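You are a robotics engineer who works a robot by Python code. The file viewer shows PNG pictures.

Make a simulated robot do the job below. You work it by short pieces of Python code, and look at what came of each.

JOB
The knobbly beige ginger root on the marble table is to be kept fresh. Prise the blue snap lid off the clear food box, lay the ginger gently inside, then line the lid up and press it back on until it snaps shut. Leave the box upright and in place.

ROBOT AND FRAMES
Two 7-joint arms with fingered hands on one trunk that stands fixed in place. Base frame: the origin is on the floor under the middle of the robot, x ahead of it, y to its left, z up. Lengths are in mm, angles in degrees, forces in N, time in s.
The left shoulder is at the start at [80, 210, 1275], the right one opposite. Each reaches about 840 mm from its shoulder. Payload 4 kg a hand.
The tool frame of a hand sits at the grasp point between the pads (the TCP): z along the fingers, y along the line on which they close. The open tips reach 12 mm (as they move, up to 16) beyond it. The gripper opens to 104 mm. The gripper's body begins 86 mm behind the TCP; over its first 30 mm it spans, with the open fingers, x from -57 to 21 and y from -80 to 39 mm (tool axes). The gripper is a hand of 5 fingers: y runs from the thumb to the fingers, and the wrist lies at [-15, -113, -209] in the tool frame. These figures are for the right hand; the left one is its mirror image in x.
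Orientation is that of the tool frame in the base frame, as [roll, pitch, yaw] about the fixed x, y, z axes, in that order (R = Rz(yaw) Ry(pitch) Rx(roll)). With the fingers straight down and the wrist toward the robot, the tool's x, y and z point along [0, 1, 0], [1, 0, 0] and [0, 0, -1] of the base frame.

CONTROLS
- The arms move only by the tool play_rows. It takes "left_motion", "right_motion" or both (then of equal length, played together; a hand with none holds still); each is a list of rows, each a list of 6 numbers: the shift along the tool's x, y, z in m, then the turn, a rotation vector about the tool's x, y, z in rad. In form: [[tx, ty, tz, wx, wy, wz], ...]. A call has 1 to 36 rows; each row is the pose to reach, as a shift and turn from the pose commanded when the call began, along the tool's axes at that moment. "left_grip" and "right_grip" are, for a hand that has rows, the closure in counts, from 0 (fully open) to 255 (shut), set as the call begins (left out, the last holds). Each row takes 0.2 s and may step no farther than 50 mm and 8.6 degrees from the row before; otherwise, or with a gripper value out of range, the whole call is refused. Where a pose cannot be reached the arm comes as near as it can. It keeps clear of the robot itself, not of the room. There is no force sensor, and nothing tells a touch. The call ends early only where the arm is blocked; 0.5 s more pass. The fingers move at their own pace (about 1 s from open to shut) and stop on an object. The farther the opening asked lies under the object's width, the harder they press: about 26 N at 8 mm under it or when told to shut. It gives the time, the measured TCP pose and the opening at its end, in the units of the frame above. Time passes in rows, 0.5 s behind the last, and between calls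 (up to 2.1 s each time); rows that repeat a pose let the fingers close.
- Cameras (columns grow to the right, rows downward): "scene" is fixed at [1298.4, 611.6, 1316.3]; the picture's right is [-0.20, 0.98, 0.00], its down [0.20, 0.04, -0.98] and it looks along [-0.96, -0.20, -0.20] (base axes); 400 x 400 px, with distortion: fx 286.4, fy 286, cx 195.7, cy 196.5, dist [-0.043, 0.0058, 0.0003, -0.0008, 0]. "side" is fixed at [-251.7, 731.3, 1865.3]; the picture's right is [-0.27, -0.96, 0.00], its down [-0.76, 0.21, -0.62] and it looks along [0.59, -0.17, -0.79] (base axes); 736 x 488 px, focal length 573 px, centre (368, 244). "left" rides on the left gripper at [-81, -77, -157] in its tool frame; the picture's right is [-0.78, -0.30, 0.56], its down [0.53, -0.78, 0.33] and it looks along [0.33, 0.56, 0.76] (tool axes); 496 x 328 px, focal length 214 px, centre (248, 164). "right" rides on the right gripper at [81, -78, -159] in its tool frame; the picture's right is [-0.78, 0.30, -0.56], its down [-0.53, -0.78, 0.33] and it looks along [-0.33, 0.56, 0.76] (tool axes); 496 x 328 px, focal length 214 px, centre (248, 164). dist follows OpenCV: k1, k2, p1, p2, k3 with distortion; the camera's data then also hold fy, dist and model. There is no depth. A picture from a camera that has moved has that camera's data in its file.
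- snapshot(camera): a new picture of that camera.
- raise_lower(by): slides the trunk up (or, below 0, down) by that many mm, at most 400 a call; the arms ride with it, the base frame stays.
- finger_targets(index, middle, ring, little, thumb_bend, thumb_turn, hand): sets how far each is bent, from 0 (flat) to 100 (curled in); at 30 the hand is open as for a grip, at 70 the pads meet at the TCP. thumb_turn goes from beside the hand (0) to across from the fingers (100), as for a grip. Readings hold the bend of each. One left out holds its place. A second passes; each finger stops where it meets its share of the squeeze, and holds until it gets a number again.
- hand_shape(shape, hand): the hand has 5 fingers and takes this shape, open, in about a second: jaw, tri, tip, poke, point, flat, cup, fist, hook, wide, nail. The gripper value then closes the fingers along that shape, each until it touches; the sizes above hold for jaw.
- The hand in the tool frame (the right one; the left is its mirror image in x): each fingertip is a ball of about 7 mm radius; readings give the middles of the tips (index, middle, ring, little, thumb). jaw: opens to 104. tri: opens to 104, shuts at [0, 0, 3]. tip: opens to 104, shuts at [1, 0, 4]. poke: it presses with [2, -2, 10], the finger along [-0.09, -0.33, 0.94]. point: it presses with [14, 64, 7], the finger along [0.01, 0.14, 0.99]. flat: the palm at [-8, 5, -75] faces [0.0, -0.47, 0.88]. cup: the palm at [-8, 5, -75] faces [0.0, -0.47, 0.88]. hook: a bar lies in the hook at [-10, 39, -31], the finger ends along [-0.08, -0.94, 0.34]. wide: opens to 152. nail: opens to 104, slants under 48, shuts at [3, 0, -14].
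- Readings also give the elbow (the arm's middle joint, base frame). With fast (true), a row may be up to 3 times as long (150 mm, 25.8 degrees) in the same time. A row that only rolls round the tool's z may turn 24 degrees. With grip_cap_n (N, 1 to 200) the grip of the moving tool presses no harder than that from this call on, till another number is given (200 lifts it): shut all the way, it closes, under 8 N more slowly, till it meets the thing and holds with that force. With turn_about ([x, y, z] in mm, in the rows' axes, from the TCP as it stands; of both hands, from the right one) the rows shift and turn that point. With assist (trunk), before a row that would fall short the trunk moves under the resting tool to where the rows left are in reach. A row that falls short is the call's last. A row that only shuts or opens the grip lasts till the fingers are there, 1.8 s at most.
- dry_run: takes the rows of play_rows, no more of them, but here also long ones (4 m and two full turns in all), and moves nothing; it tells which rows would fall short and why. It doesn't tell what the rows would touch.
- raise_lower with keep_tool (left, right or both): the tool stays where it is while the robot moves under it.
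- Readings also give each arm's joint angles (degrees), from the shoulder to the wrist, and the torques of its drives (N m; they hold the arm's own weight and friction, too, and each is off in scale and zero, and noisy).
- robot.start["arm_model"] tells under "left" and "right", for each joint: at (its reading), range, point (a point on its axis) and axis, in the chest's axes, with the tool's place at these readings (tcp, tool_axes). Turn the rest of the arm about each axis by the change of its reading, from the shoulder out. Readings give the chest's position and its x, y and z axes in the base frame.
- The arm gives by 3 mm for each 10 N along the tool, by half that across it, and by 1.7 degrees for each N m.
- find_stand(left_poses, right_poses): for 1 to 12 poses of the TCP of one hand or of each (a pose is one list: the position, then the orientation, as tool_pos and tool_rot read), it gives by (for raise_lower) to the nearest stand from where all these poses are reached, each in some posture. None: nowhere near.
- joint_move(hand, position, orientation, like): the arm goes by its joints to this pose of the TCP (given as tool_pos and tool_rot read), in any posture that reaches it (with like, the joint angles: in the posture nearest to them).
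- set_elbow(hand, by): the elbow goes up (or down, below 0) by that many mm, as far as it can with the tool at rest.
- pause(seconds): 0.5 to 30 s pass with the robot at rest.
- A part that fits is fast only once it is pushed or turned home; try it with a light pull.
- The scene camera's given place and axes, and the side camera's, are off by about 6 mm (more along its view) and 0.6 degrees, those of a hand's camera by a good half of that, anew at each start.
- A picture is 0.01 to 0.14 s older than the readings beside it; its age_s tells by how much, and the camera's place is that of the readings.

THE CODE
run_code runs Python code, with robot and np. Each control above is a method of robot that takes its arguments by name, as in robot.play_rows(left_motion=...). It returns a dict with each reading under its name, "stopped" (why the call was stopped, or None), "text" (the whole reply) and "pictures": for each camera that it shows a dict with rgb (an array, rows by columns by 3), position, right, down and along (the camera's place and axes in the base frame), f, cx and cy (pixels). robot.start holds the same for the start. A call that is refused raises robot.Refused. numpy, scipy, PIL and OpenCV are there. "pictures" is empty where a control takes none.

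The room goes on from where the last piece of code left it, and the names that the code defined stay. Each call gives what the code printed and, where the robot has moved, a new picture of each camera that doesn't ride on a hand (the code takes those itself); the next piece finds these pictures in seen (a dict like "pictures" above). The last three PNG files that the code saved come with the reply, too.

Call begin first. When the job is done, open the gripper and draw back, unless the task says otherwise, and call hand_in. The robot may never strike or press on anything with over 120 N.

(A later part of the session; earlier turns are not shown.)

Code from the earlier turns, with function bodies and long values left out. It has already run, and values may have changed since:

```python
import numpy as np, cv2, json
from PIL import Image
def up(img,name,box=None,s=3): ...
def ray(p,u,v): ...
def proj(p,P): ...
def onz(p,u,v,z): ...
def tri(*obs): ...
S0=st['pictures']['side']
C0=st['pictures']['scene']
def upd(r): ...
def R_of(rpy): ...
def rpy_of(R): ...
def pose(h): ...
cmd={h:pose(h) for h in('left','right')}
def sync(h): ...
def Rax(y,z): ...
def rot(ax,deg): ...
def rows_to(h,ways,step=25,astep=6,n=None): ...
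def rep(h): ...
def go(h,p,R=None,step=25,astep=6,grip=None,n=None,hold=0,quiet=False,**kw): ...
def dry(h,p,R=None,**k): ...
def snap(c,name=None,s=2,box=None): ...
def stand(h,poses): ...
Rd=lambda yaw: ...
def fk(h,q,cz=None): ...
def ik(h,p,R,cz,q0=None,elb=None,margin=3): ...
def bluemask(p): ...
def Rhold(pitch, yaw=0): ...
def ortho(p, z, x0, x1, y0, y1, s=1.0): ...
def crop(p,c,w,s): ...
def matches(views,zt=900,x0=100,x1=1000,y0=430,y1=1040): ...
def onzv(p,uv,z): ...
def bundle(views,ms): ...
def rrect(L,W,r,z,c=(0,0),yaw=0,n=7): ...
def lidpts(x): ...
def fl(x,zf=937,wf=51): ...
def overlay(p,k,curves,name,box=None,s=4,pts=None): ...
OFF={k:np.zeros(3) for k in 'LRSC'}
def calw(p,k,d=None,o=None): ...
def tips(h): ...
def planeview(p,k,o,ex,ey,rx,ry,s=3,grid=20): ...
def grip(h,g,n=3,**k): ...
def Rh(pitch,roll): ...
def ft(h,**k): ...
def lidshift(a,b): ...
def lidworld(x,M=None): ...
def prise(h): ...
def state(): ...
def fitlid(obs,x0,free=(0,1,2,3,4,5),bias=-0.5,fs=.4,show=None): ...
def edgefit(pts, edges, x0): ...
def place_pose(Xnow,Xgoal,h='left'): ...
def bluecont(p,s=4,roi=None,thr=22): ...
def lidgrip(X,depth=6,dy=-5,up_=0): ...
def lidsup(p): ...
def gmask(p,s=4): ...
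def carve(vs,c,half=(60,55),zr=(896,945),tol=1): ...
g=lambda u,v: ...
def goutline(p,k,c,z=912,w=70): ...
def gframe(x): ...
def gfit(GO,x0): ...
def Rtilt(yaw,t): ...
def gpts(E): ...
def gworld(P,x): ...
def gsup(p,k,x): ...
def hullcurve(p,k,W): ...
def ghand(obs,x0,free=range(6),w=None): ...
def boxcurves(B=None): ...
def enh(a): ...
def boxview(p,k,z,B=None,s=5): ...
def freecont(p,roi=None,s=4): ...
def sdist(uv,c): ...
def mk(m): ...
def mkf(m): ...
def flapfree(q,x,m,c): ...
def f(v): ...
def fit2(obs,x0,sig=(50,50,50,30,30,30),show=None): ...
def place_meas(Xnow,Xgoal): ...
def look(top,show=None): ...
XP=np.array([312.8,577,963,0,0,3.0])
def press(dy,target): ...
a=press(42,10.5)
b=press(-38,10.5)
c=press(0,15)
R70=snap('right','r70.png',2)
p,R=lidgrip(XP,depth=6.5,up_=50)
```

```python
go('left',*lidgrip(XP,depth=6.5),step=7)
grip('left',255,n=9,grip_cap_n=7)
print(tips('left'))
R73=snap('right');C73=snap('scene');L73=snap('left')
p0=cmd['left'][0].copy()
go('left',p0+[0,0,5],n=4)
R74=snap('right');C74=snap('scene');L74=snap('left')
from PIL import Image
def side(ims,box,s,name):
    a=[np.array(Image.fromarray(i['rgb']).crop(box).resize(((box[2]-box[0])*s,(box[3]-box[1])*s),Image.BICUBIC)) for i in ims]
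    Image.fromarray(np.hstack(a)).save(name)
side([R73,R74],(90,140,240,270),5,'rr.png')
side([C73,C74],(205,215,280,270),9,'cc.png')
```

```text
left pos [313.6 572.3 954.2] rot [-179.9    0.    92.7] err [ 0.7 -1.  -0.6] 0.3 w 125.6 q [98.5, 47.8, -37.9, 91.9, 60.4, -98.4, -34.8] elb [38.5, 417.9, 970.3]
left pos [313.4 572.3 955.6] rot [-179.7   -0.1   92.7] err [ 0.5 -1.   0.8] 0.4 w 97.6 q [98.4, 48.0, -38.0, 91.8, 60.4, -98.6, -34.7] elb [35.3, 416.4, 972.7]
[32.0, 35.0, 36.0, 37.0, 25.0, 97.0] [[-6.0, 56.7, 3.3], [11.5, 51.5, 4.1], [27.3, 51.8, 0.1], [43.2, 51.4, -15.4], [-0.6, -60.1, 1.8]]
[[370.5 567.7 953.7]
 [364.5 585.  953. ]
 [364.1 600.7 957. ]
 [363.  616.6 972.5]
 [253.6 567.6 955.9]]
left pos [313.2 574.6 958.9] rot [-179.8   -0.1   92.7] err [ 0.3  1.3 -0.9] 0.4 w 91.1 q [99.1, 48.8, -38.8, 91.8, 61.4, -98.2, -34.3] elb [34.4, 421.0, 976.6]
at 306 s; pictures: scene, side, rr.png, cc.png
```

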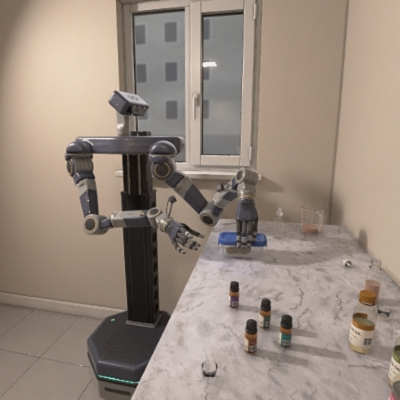

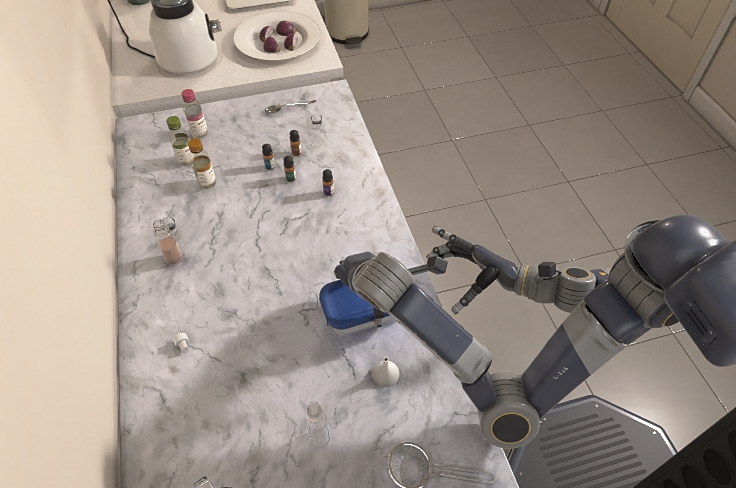

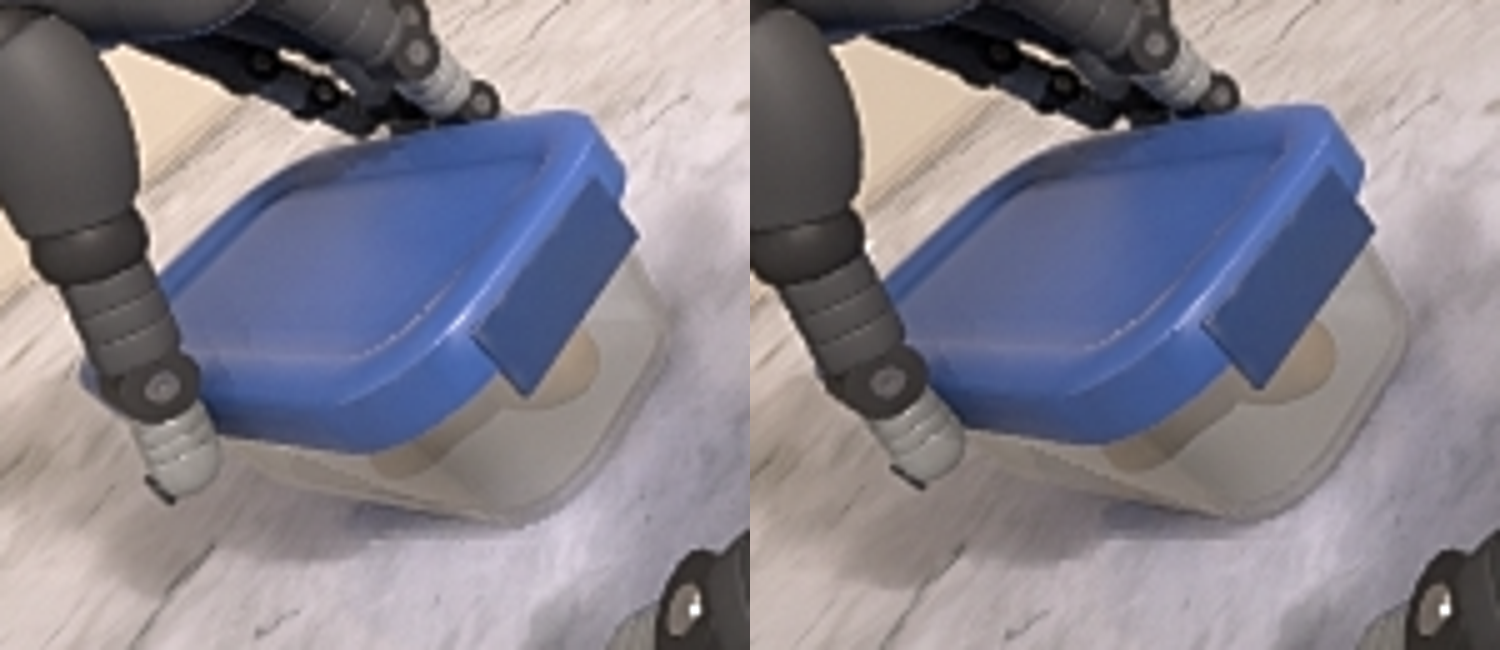

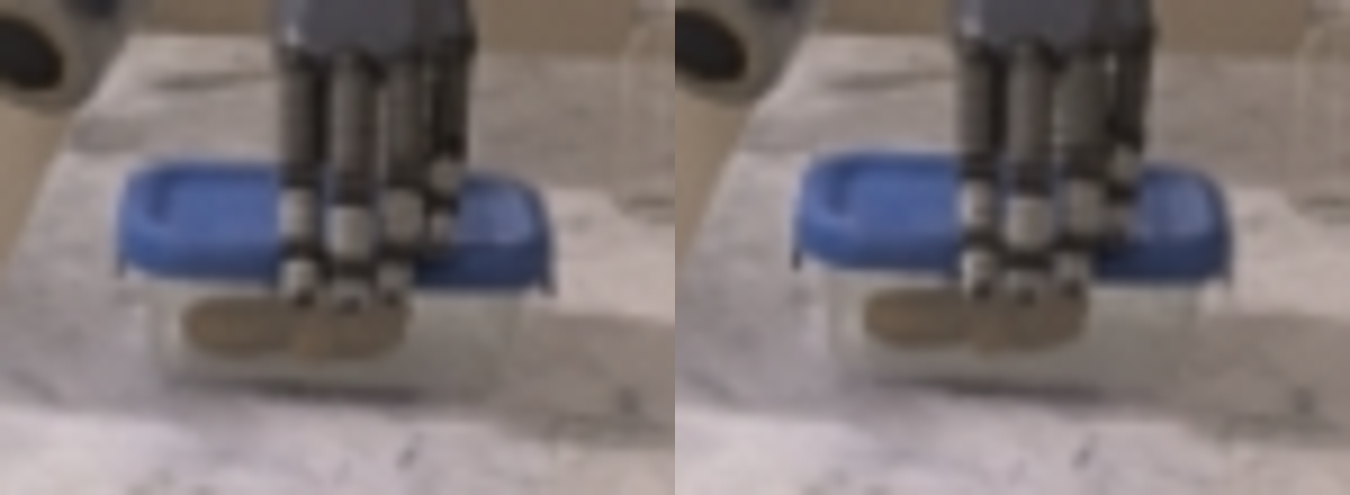

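```python
go('left',p0+[0,0,10],n=4)
R75=snap('right');C75=snap('scene');L75=snap('left')
go('left',p0+[0,0,3],n=4)
go('left',p0+[0,0,0],n=3)
R76=snap('right');C76=snap('scene')
side([R73,R75,R76],(90,140,240,270),4,'rr.png')
side([C73,C75,C76],(205,215,280,270),7,'cc.png')
```

```text
left pos [313.1 572.5 964.8] rot [-179.8    0.    92.7] err [ 0.2 -0.8  0. ] 0.4 w 92.6 q [98.8, 49.4, -38.4, 92.0, 61.8, -98.8, -33.7] elb [36.3, 424.3, 977.3]
left pos [312.5 573.  958.8] rot [-179.8    0.    92.7] err [-0.4 -0.3  1. ] 0.4 w 92.6 q [99.1, 48.4, -38.7, 91.9, 61.2, -98.2, -34.4] elb [34.7, 416.4, 973.8]
left pos [312.5 574.2 955.8] rot [-179.9   -0.1   92.7] err [-0.4  0.9  1. ] 0.3 w 92.6 q [99.0, 48.2, -38.8, 91.8, 61.0, -98.0, -34.7] elb [35.0, 418.4, 973.9]
at 310 s; pictures: scene, side, rr.png, cc.png
```

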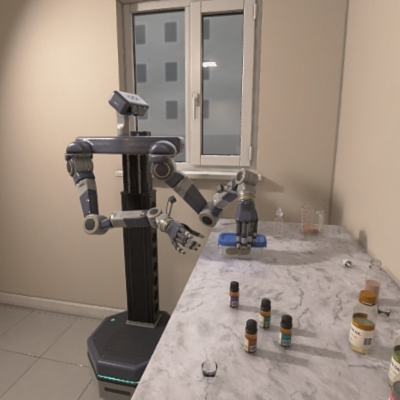

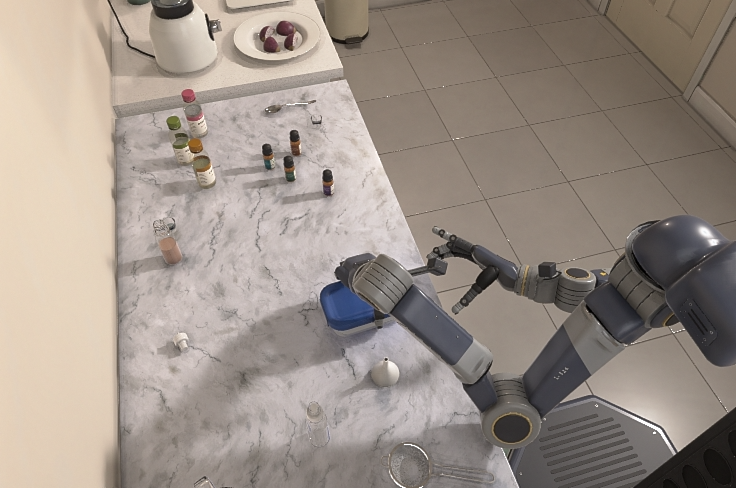

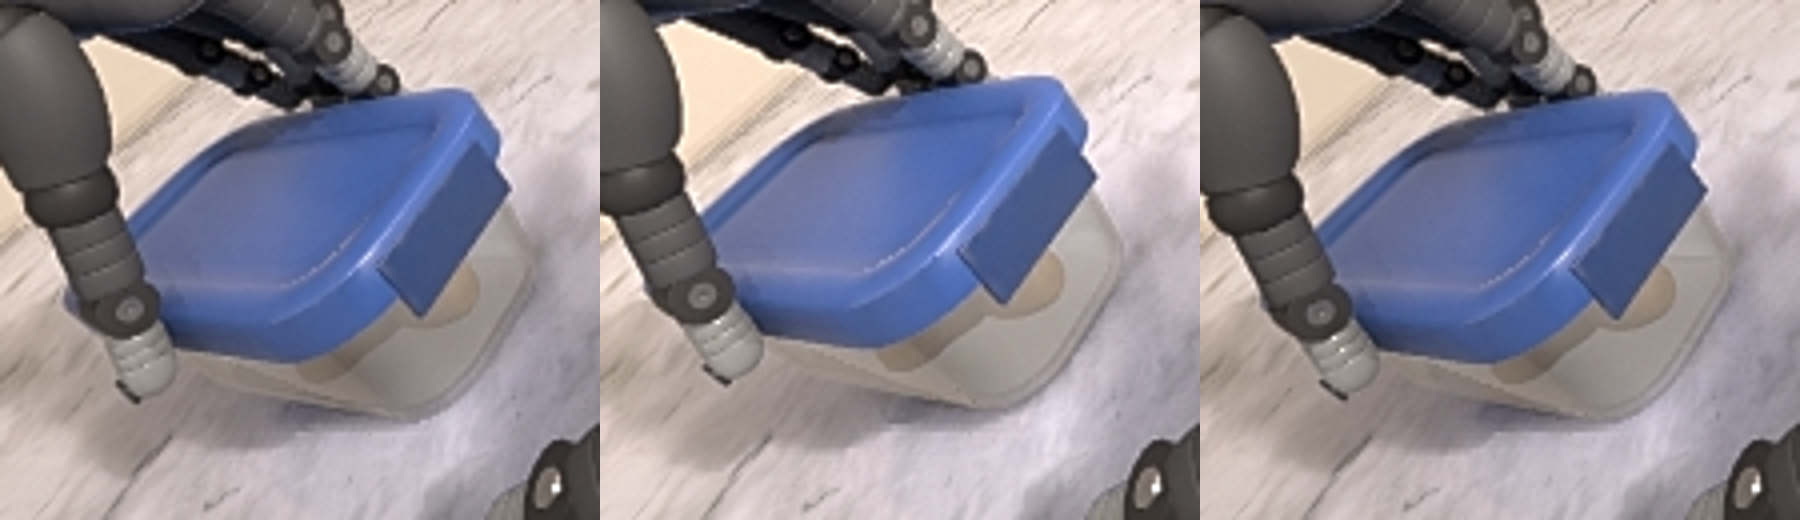

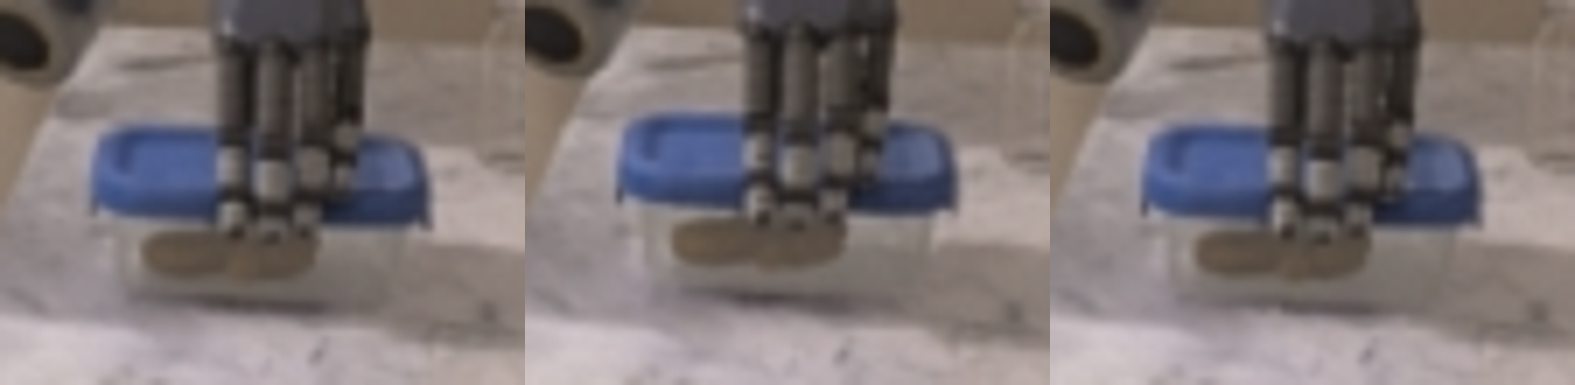

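```python
go('left',p0+[0,0,-1],n=2)
grip('left',45,n=6)
go('left',*lidgrip(XP,depth=6.5,up_=60),step=10)
R77=snap('right');L77=snap('left')
upd(robot.hand_shape(shape='jaw',hand='left'))
grip('left',97,n=5,grip_cap_n=200)
side([R70,R77],(90,140,240,270),5,'rr.png')
up(L77['rgb'],'l77.png',None,2)
```

```text
left pos [312.4 574.1 955.5] rot [180.    0.1  92.7] err [-0.5  0.8  1.7] 0.3 w 92.6 q [99.1, 48.0, -38.8, 91.8, 60.9, -97.9, -34.8] elb [35.0, 417.9, 971.3]
left pos [313.9 572.7 954.1] rot [-179.8    0.1   92.7] err [ 1.  -0.6  0.3] 0.4 w 125.9 q [99.0, 48.0, -38.9, 91.8, 60.8, -97.9, -34.8] elb [35.0, 417.9, 971.3]
[24.0, 24.0, 23.0, 17.0, 0.0, 100.0] [[-6.7, 69.7, -4.4], [11.4, 68.7, -3.2], [26.8, 70.4, -6.1], [43.1, 66.6, -25.1], [0.3, -70.5, -4.6]]
left pos [ 313.8  573.2 1015.5] rot [-179.9    0.    92.7] err [ 0.9 -0.1  0.7] 0.3 w 125.9 q [96.2, 56.5, -34.4, 91.2, 65.2, -103.6, -29.1] elb [45.3, 450.9, 1005.7]
left pos [ 313.5  572.9 1015.6] rot [-179.8    0.    92.7] err [ 0.6 -0.4  0.8] 0.4 w 63.8 q [96.2, 56.5, -34.3, 91.3, 65.2, -103.7, -29.1] elb [45.3, 450.9, 1005.7]
[45.0, 45.0, 45.0, 46.0, 46.0, 99.0] [[-6.0, 38.8, 4.3], [10.8, 40.0, 4.1], [26.9, 40.1, 0.0], [43.4, 40.7, -12.5], [0.5, -40.4, 2.8]]
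at 317 s; pictures: scene, side, rr.png, l77.png
```

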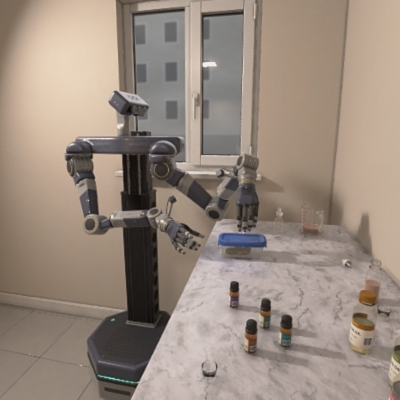

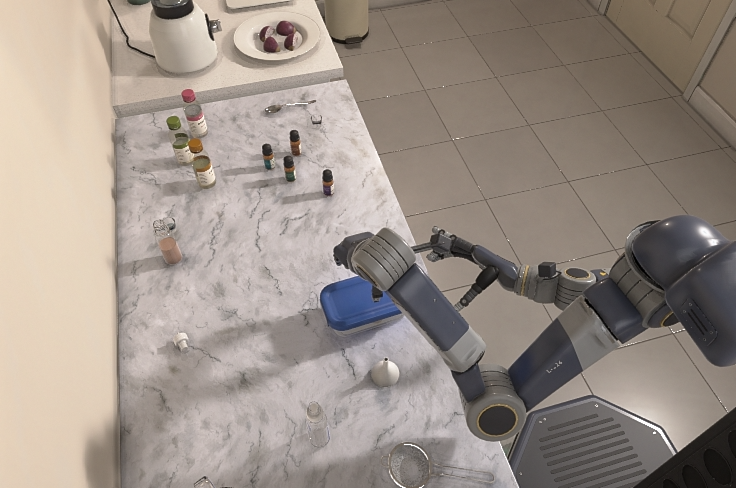

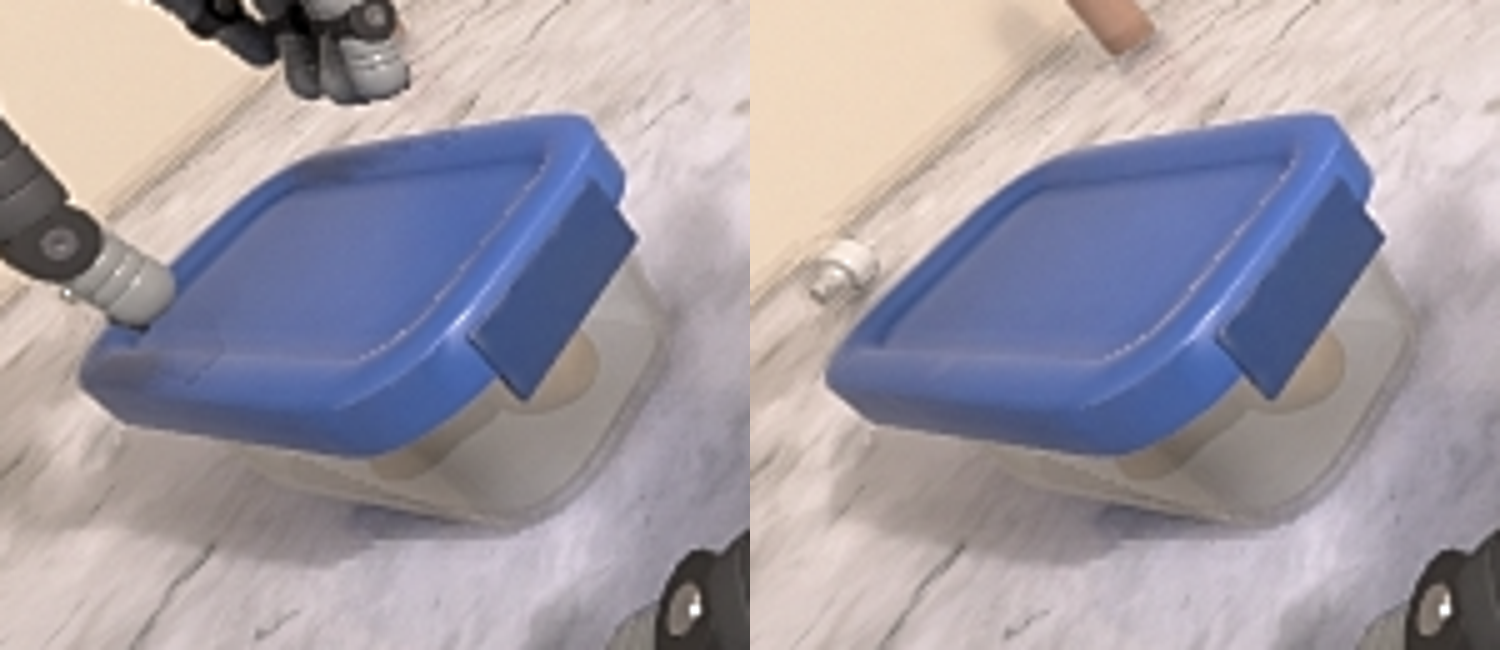

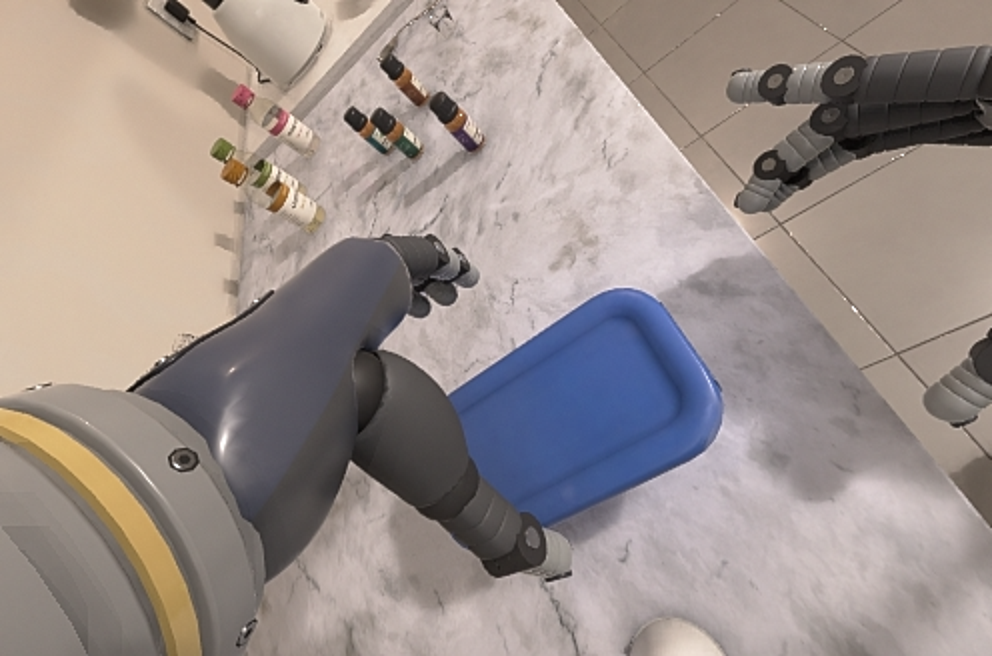

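```python
im=press(0,10)
go('left',[358,620,1100],Rd(0),step=20)
grip('left',0,n=5)
L78=snap('left');R78=snap('right')
print(fit2([(L78,'L',(260,140,480,320)),(R78,'R',(60,100,260,280))],XP))
print(pose('right'),tips('right'))
side([R70,R78],(90,140,240,270),5,'rr.png')
up(L78['rgb'],'l78.png',None,2)
```

```text
975.0 z 977.2 [1.  0.  2.2] 8.49 [10.8, 40.0, 4.1] [0.5, -40.4, 2.8] elb 986.1
972.0 z 977.3 [ 1.4 -0.1  5.3] 6.13 [10.6, 38.8, 4.5] [0.5, -40.4, 2.8] elb 986.3
969.0 z 977.4 [1.  0.  8.4] 4.89 [10.6, 38.8, 4.5] [0.1, -39.2, 3.9] elb 984.1
966.0 z 979.0 [-0.7 -0.9 13. ] 2.88 [10.9, 38.1, 2.8] [0.3, -39.3, 2.9] elb 984.1
 held [-0.7 -0.7 12.9]
left pos [ 359.2  618.6 1099.4] rot [-179.8    0.2   89.9] err [ 1.2 -1.4 -0.6] 0.3 w 63.7 q [86.3, 75.5, -30.8, 69.6, 69.3, -104.1, -31.6] elb [87.5, 493.9, 1096.1]
left pos [ 359.5  620.3 1099.9] rot [-179.9    0.1   90. ] err [ 1.5  0.3 -0.1] 0.1 w 95.7 q [86.4, 75.4, -30.9, 69.8, 69.3, -104.0, -31.5] elb [88.2, 497.3, 1093.4]
[31.0, 30.0, 30.0, 32.0, 35.0, 97.0] [[-5.7, 57.1, 2.5], [10.4, 59.1, 3.5], [27.3, 60.5, 0.6], [42.6, 56.4, -19.0], [0.6, -58.9, 1.0]]
lid [312.68 577.89 962.61  -0.3    0.74   3.64] med 0.18 [289, 194]
[312.7 577.9 962.6  -0.3   0.7   3.6]
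(array([312.5, 425.3, 951.1]), array([[-0.2,  1. , -0. ],
       [ 0.4,  0.1,  0.9],
       [ 0.9,  0.2, -0.4]])) [[407.8 409.7 992.2]
 [373.4 427.6 951.3]
 [378.  418.4 937.2]
 [390.4 381.3 927. ]
 [252.5 419.3 939.8]]
at 333 s; pictures: scene, side, rr.png, l78.png
```

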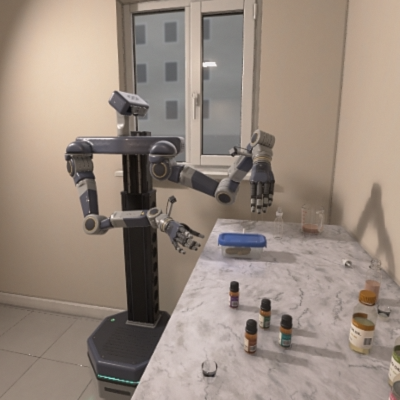

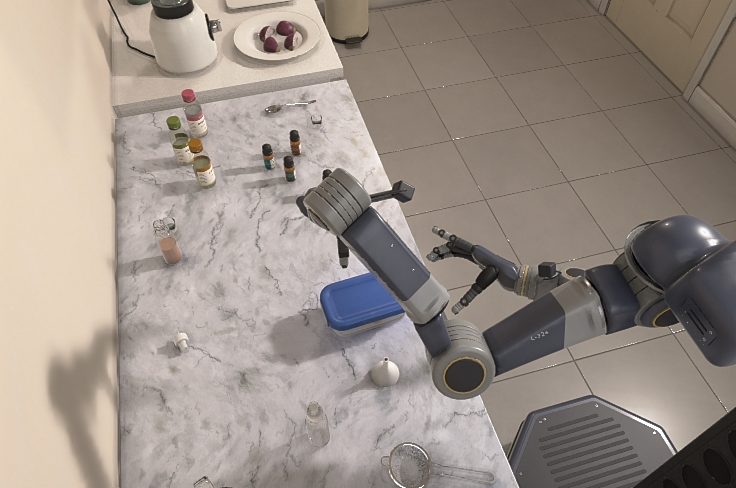

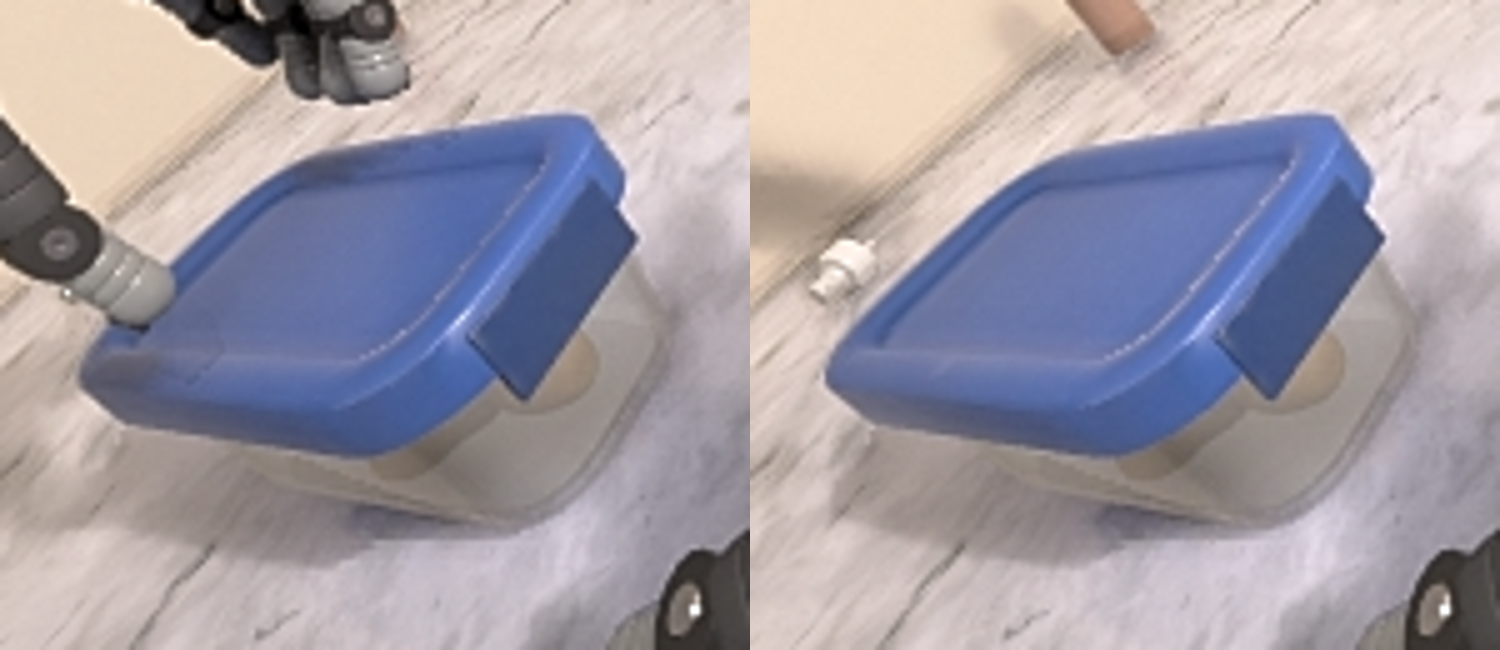

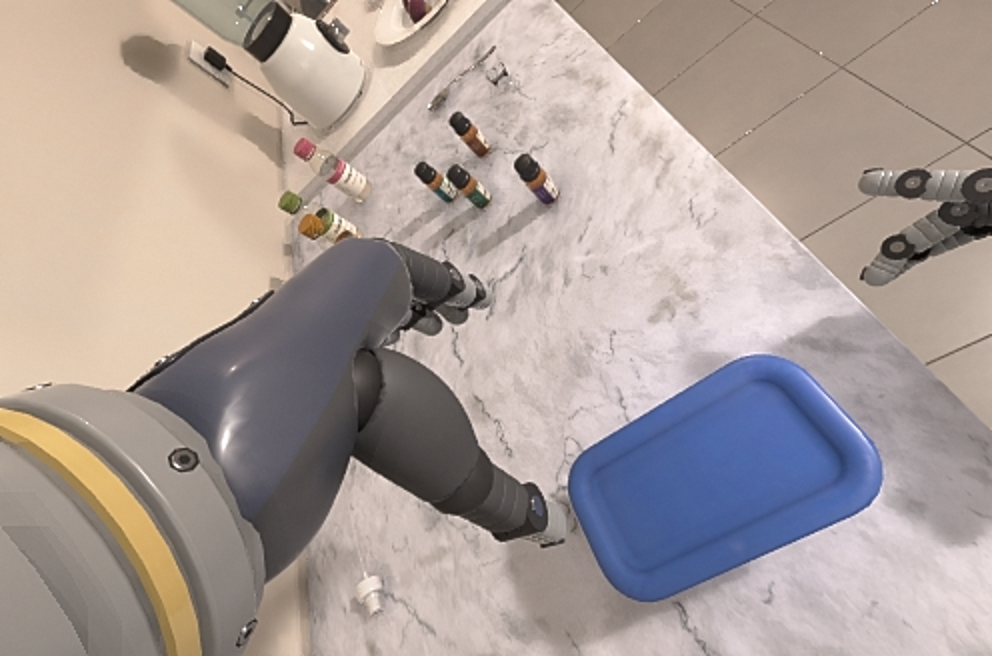

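```python
go('right',[313,375,990],None,step=15)
upd(robot.hand_shape(shape='jaw',hand='right'))
grip('right',0,n=3)
go('left',[358,560,1140],Rd(0),step=20)
upd(robot.pause(seconds=1.5))
S79=snap('side');C79=snap('scene')
def pic(x): return x if isinstance(x,dict) else {'rgb':x}
side([pic(S0),S79],(100,60,540,488),2,'ss.png')
side([pic(C0),C79],(180,190,400,400),4,'cc.png')
```

```text
right pos [313.3 375.  989.6] rot [151.7 -65.8 120.5] err [ 0.3  0.  -0.4] 0.2 w 147.5 q [-47.9, 30.4, -34.5, 83.2, -32.4, -41.3, 115.3] elb [181.2, -114.8, 915.5]
right pos [313.4 375.3 989.6] rot [151.6 -65.9 120.7] err [ 0.4  0.3 -0.4] 0.1 w 99.3 q [-47.9, 30.5, -34.5, 83.2, -32.4, -41.2, 115.4] elb [181.2, -114.8, 915.5]
[30.0, 30.0, 30.0, 30.0, 30.0, 97.0] [[7.3, 59.1, 3.3], [-11.6, 59.7, 4.0], [-28.7, 60.8, 0.5], [-43.1, 56.9, -18.4], [0.1, -59.6, 2.0]]
left pos [ 359.7  560.7 1139.2] rot [180.   0.  90.] err [ 1.7  0.7 -0.8] 0.0 w 95.7 q [88.0, 78.2, -32.8, 81.2, 75.9, -107.1, -18.4] elb [78.4, 499.1, 1106.2]
at 343 s; pictures: scene, side, ss.png, cc.png
```

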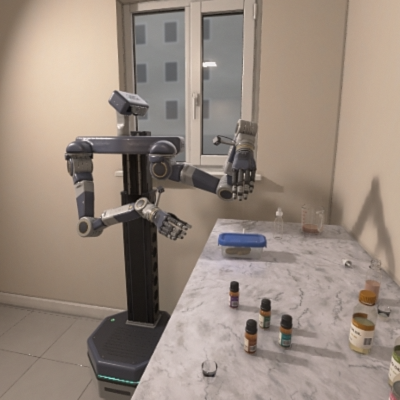

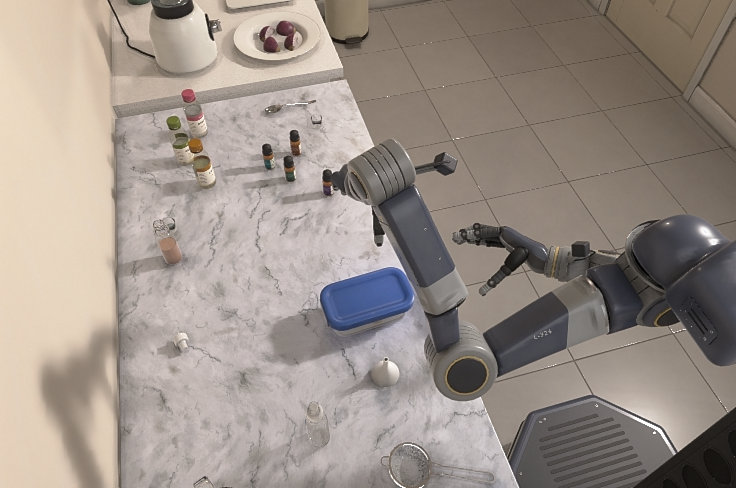

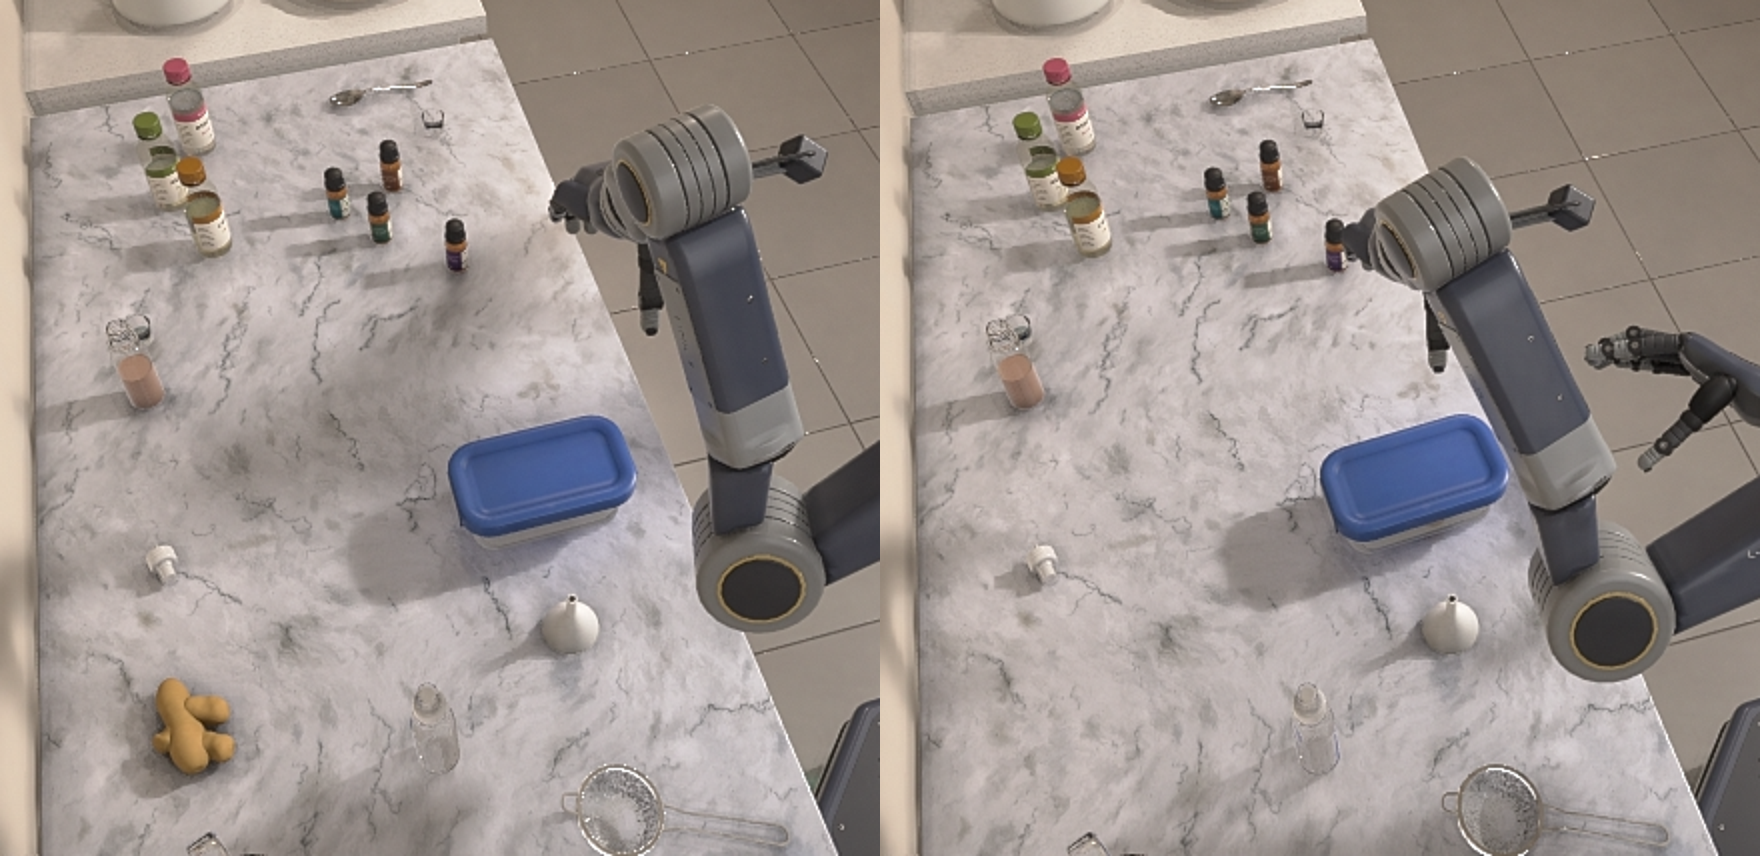

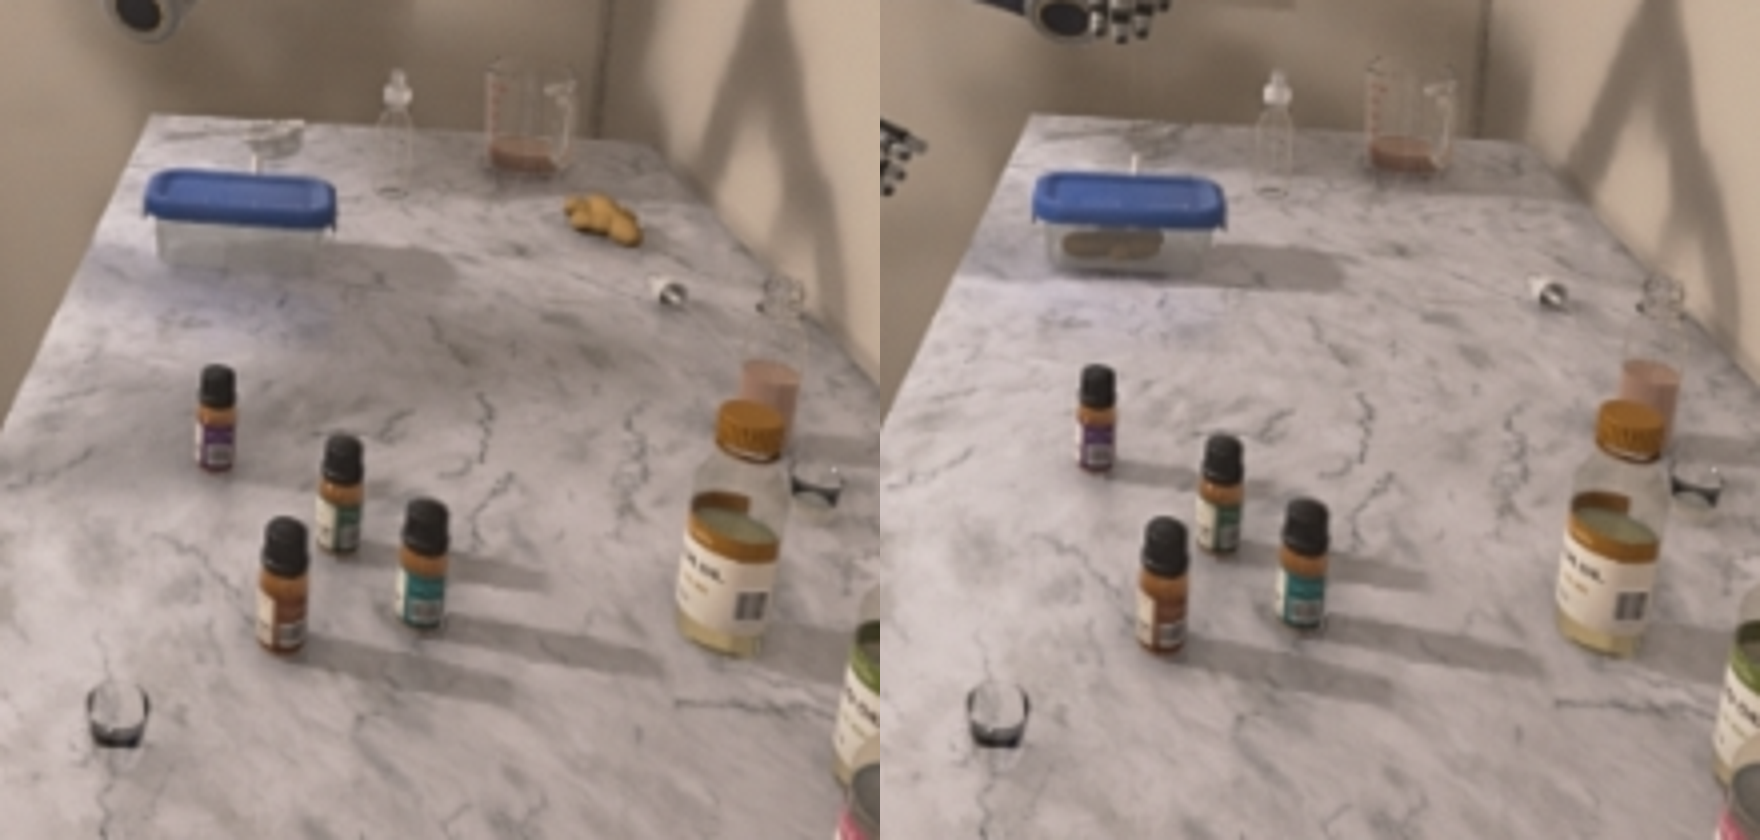

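Request:
hand_in()

```text
Handed in.
```

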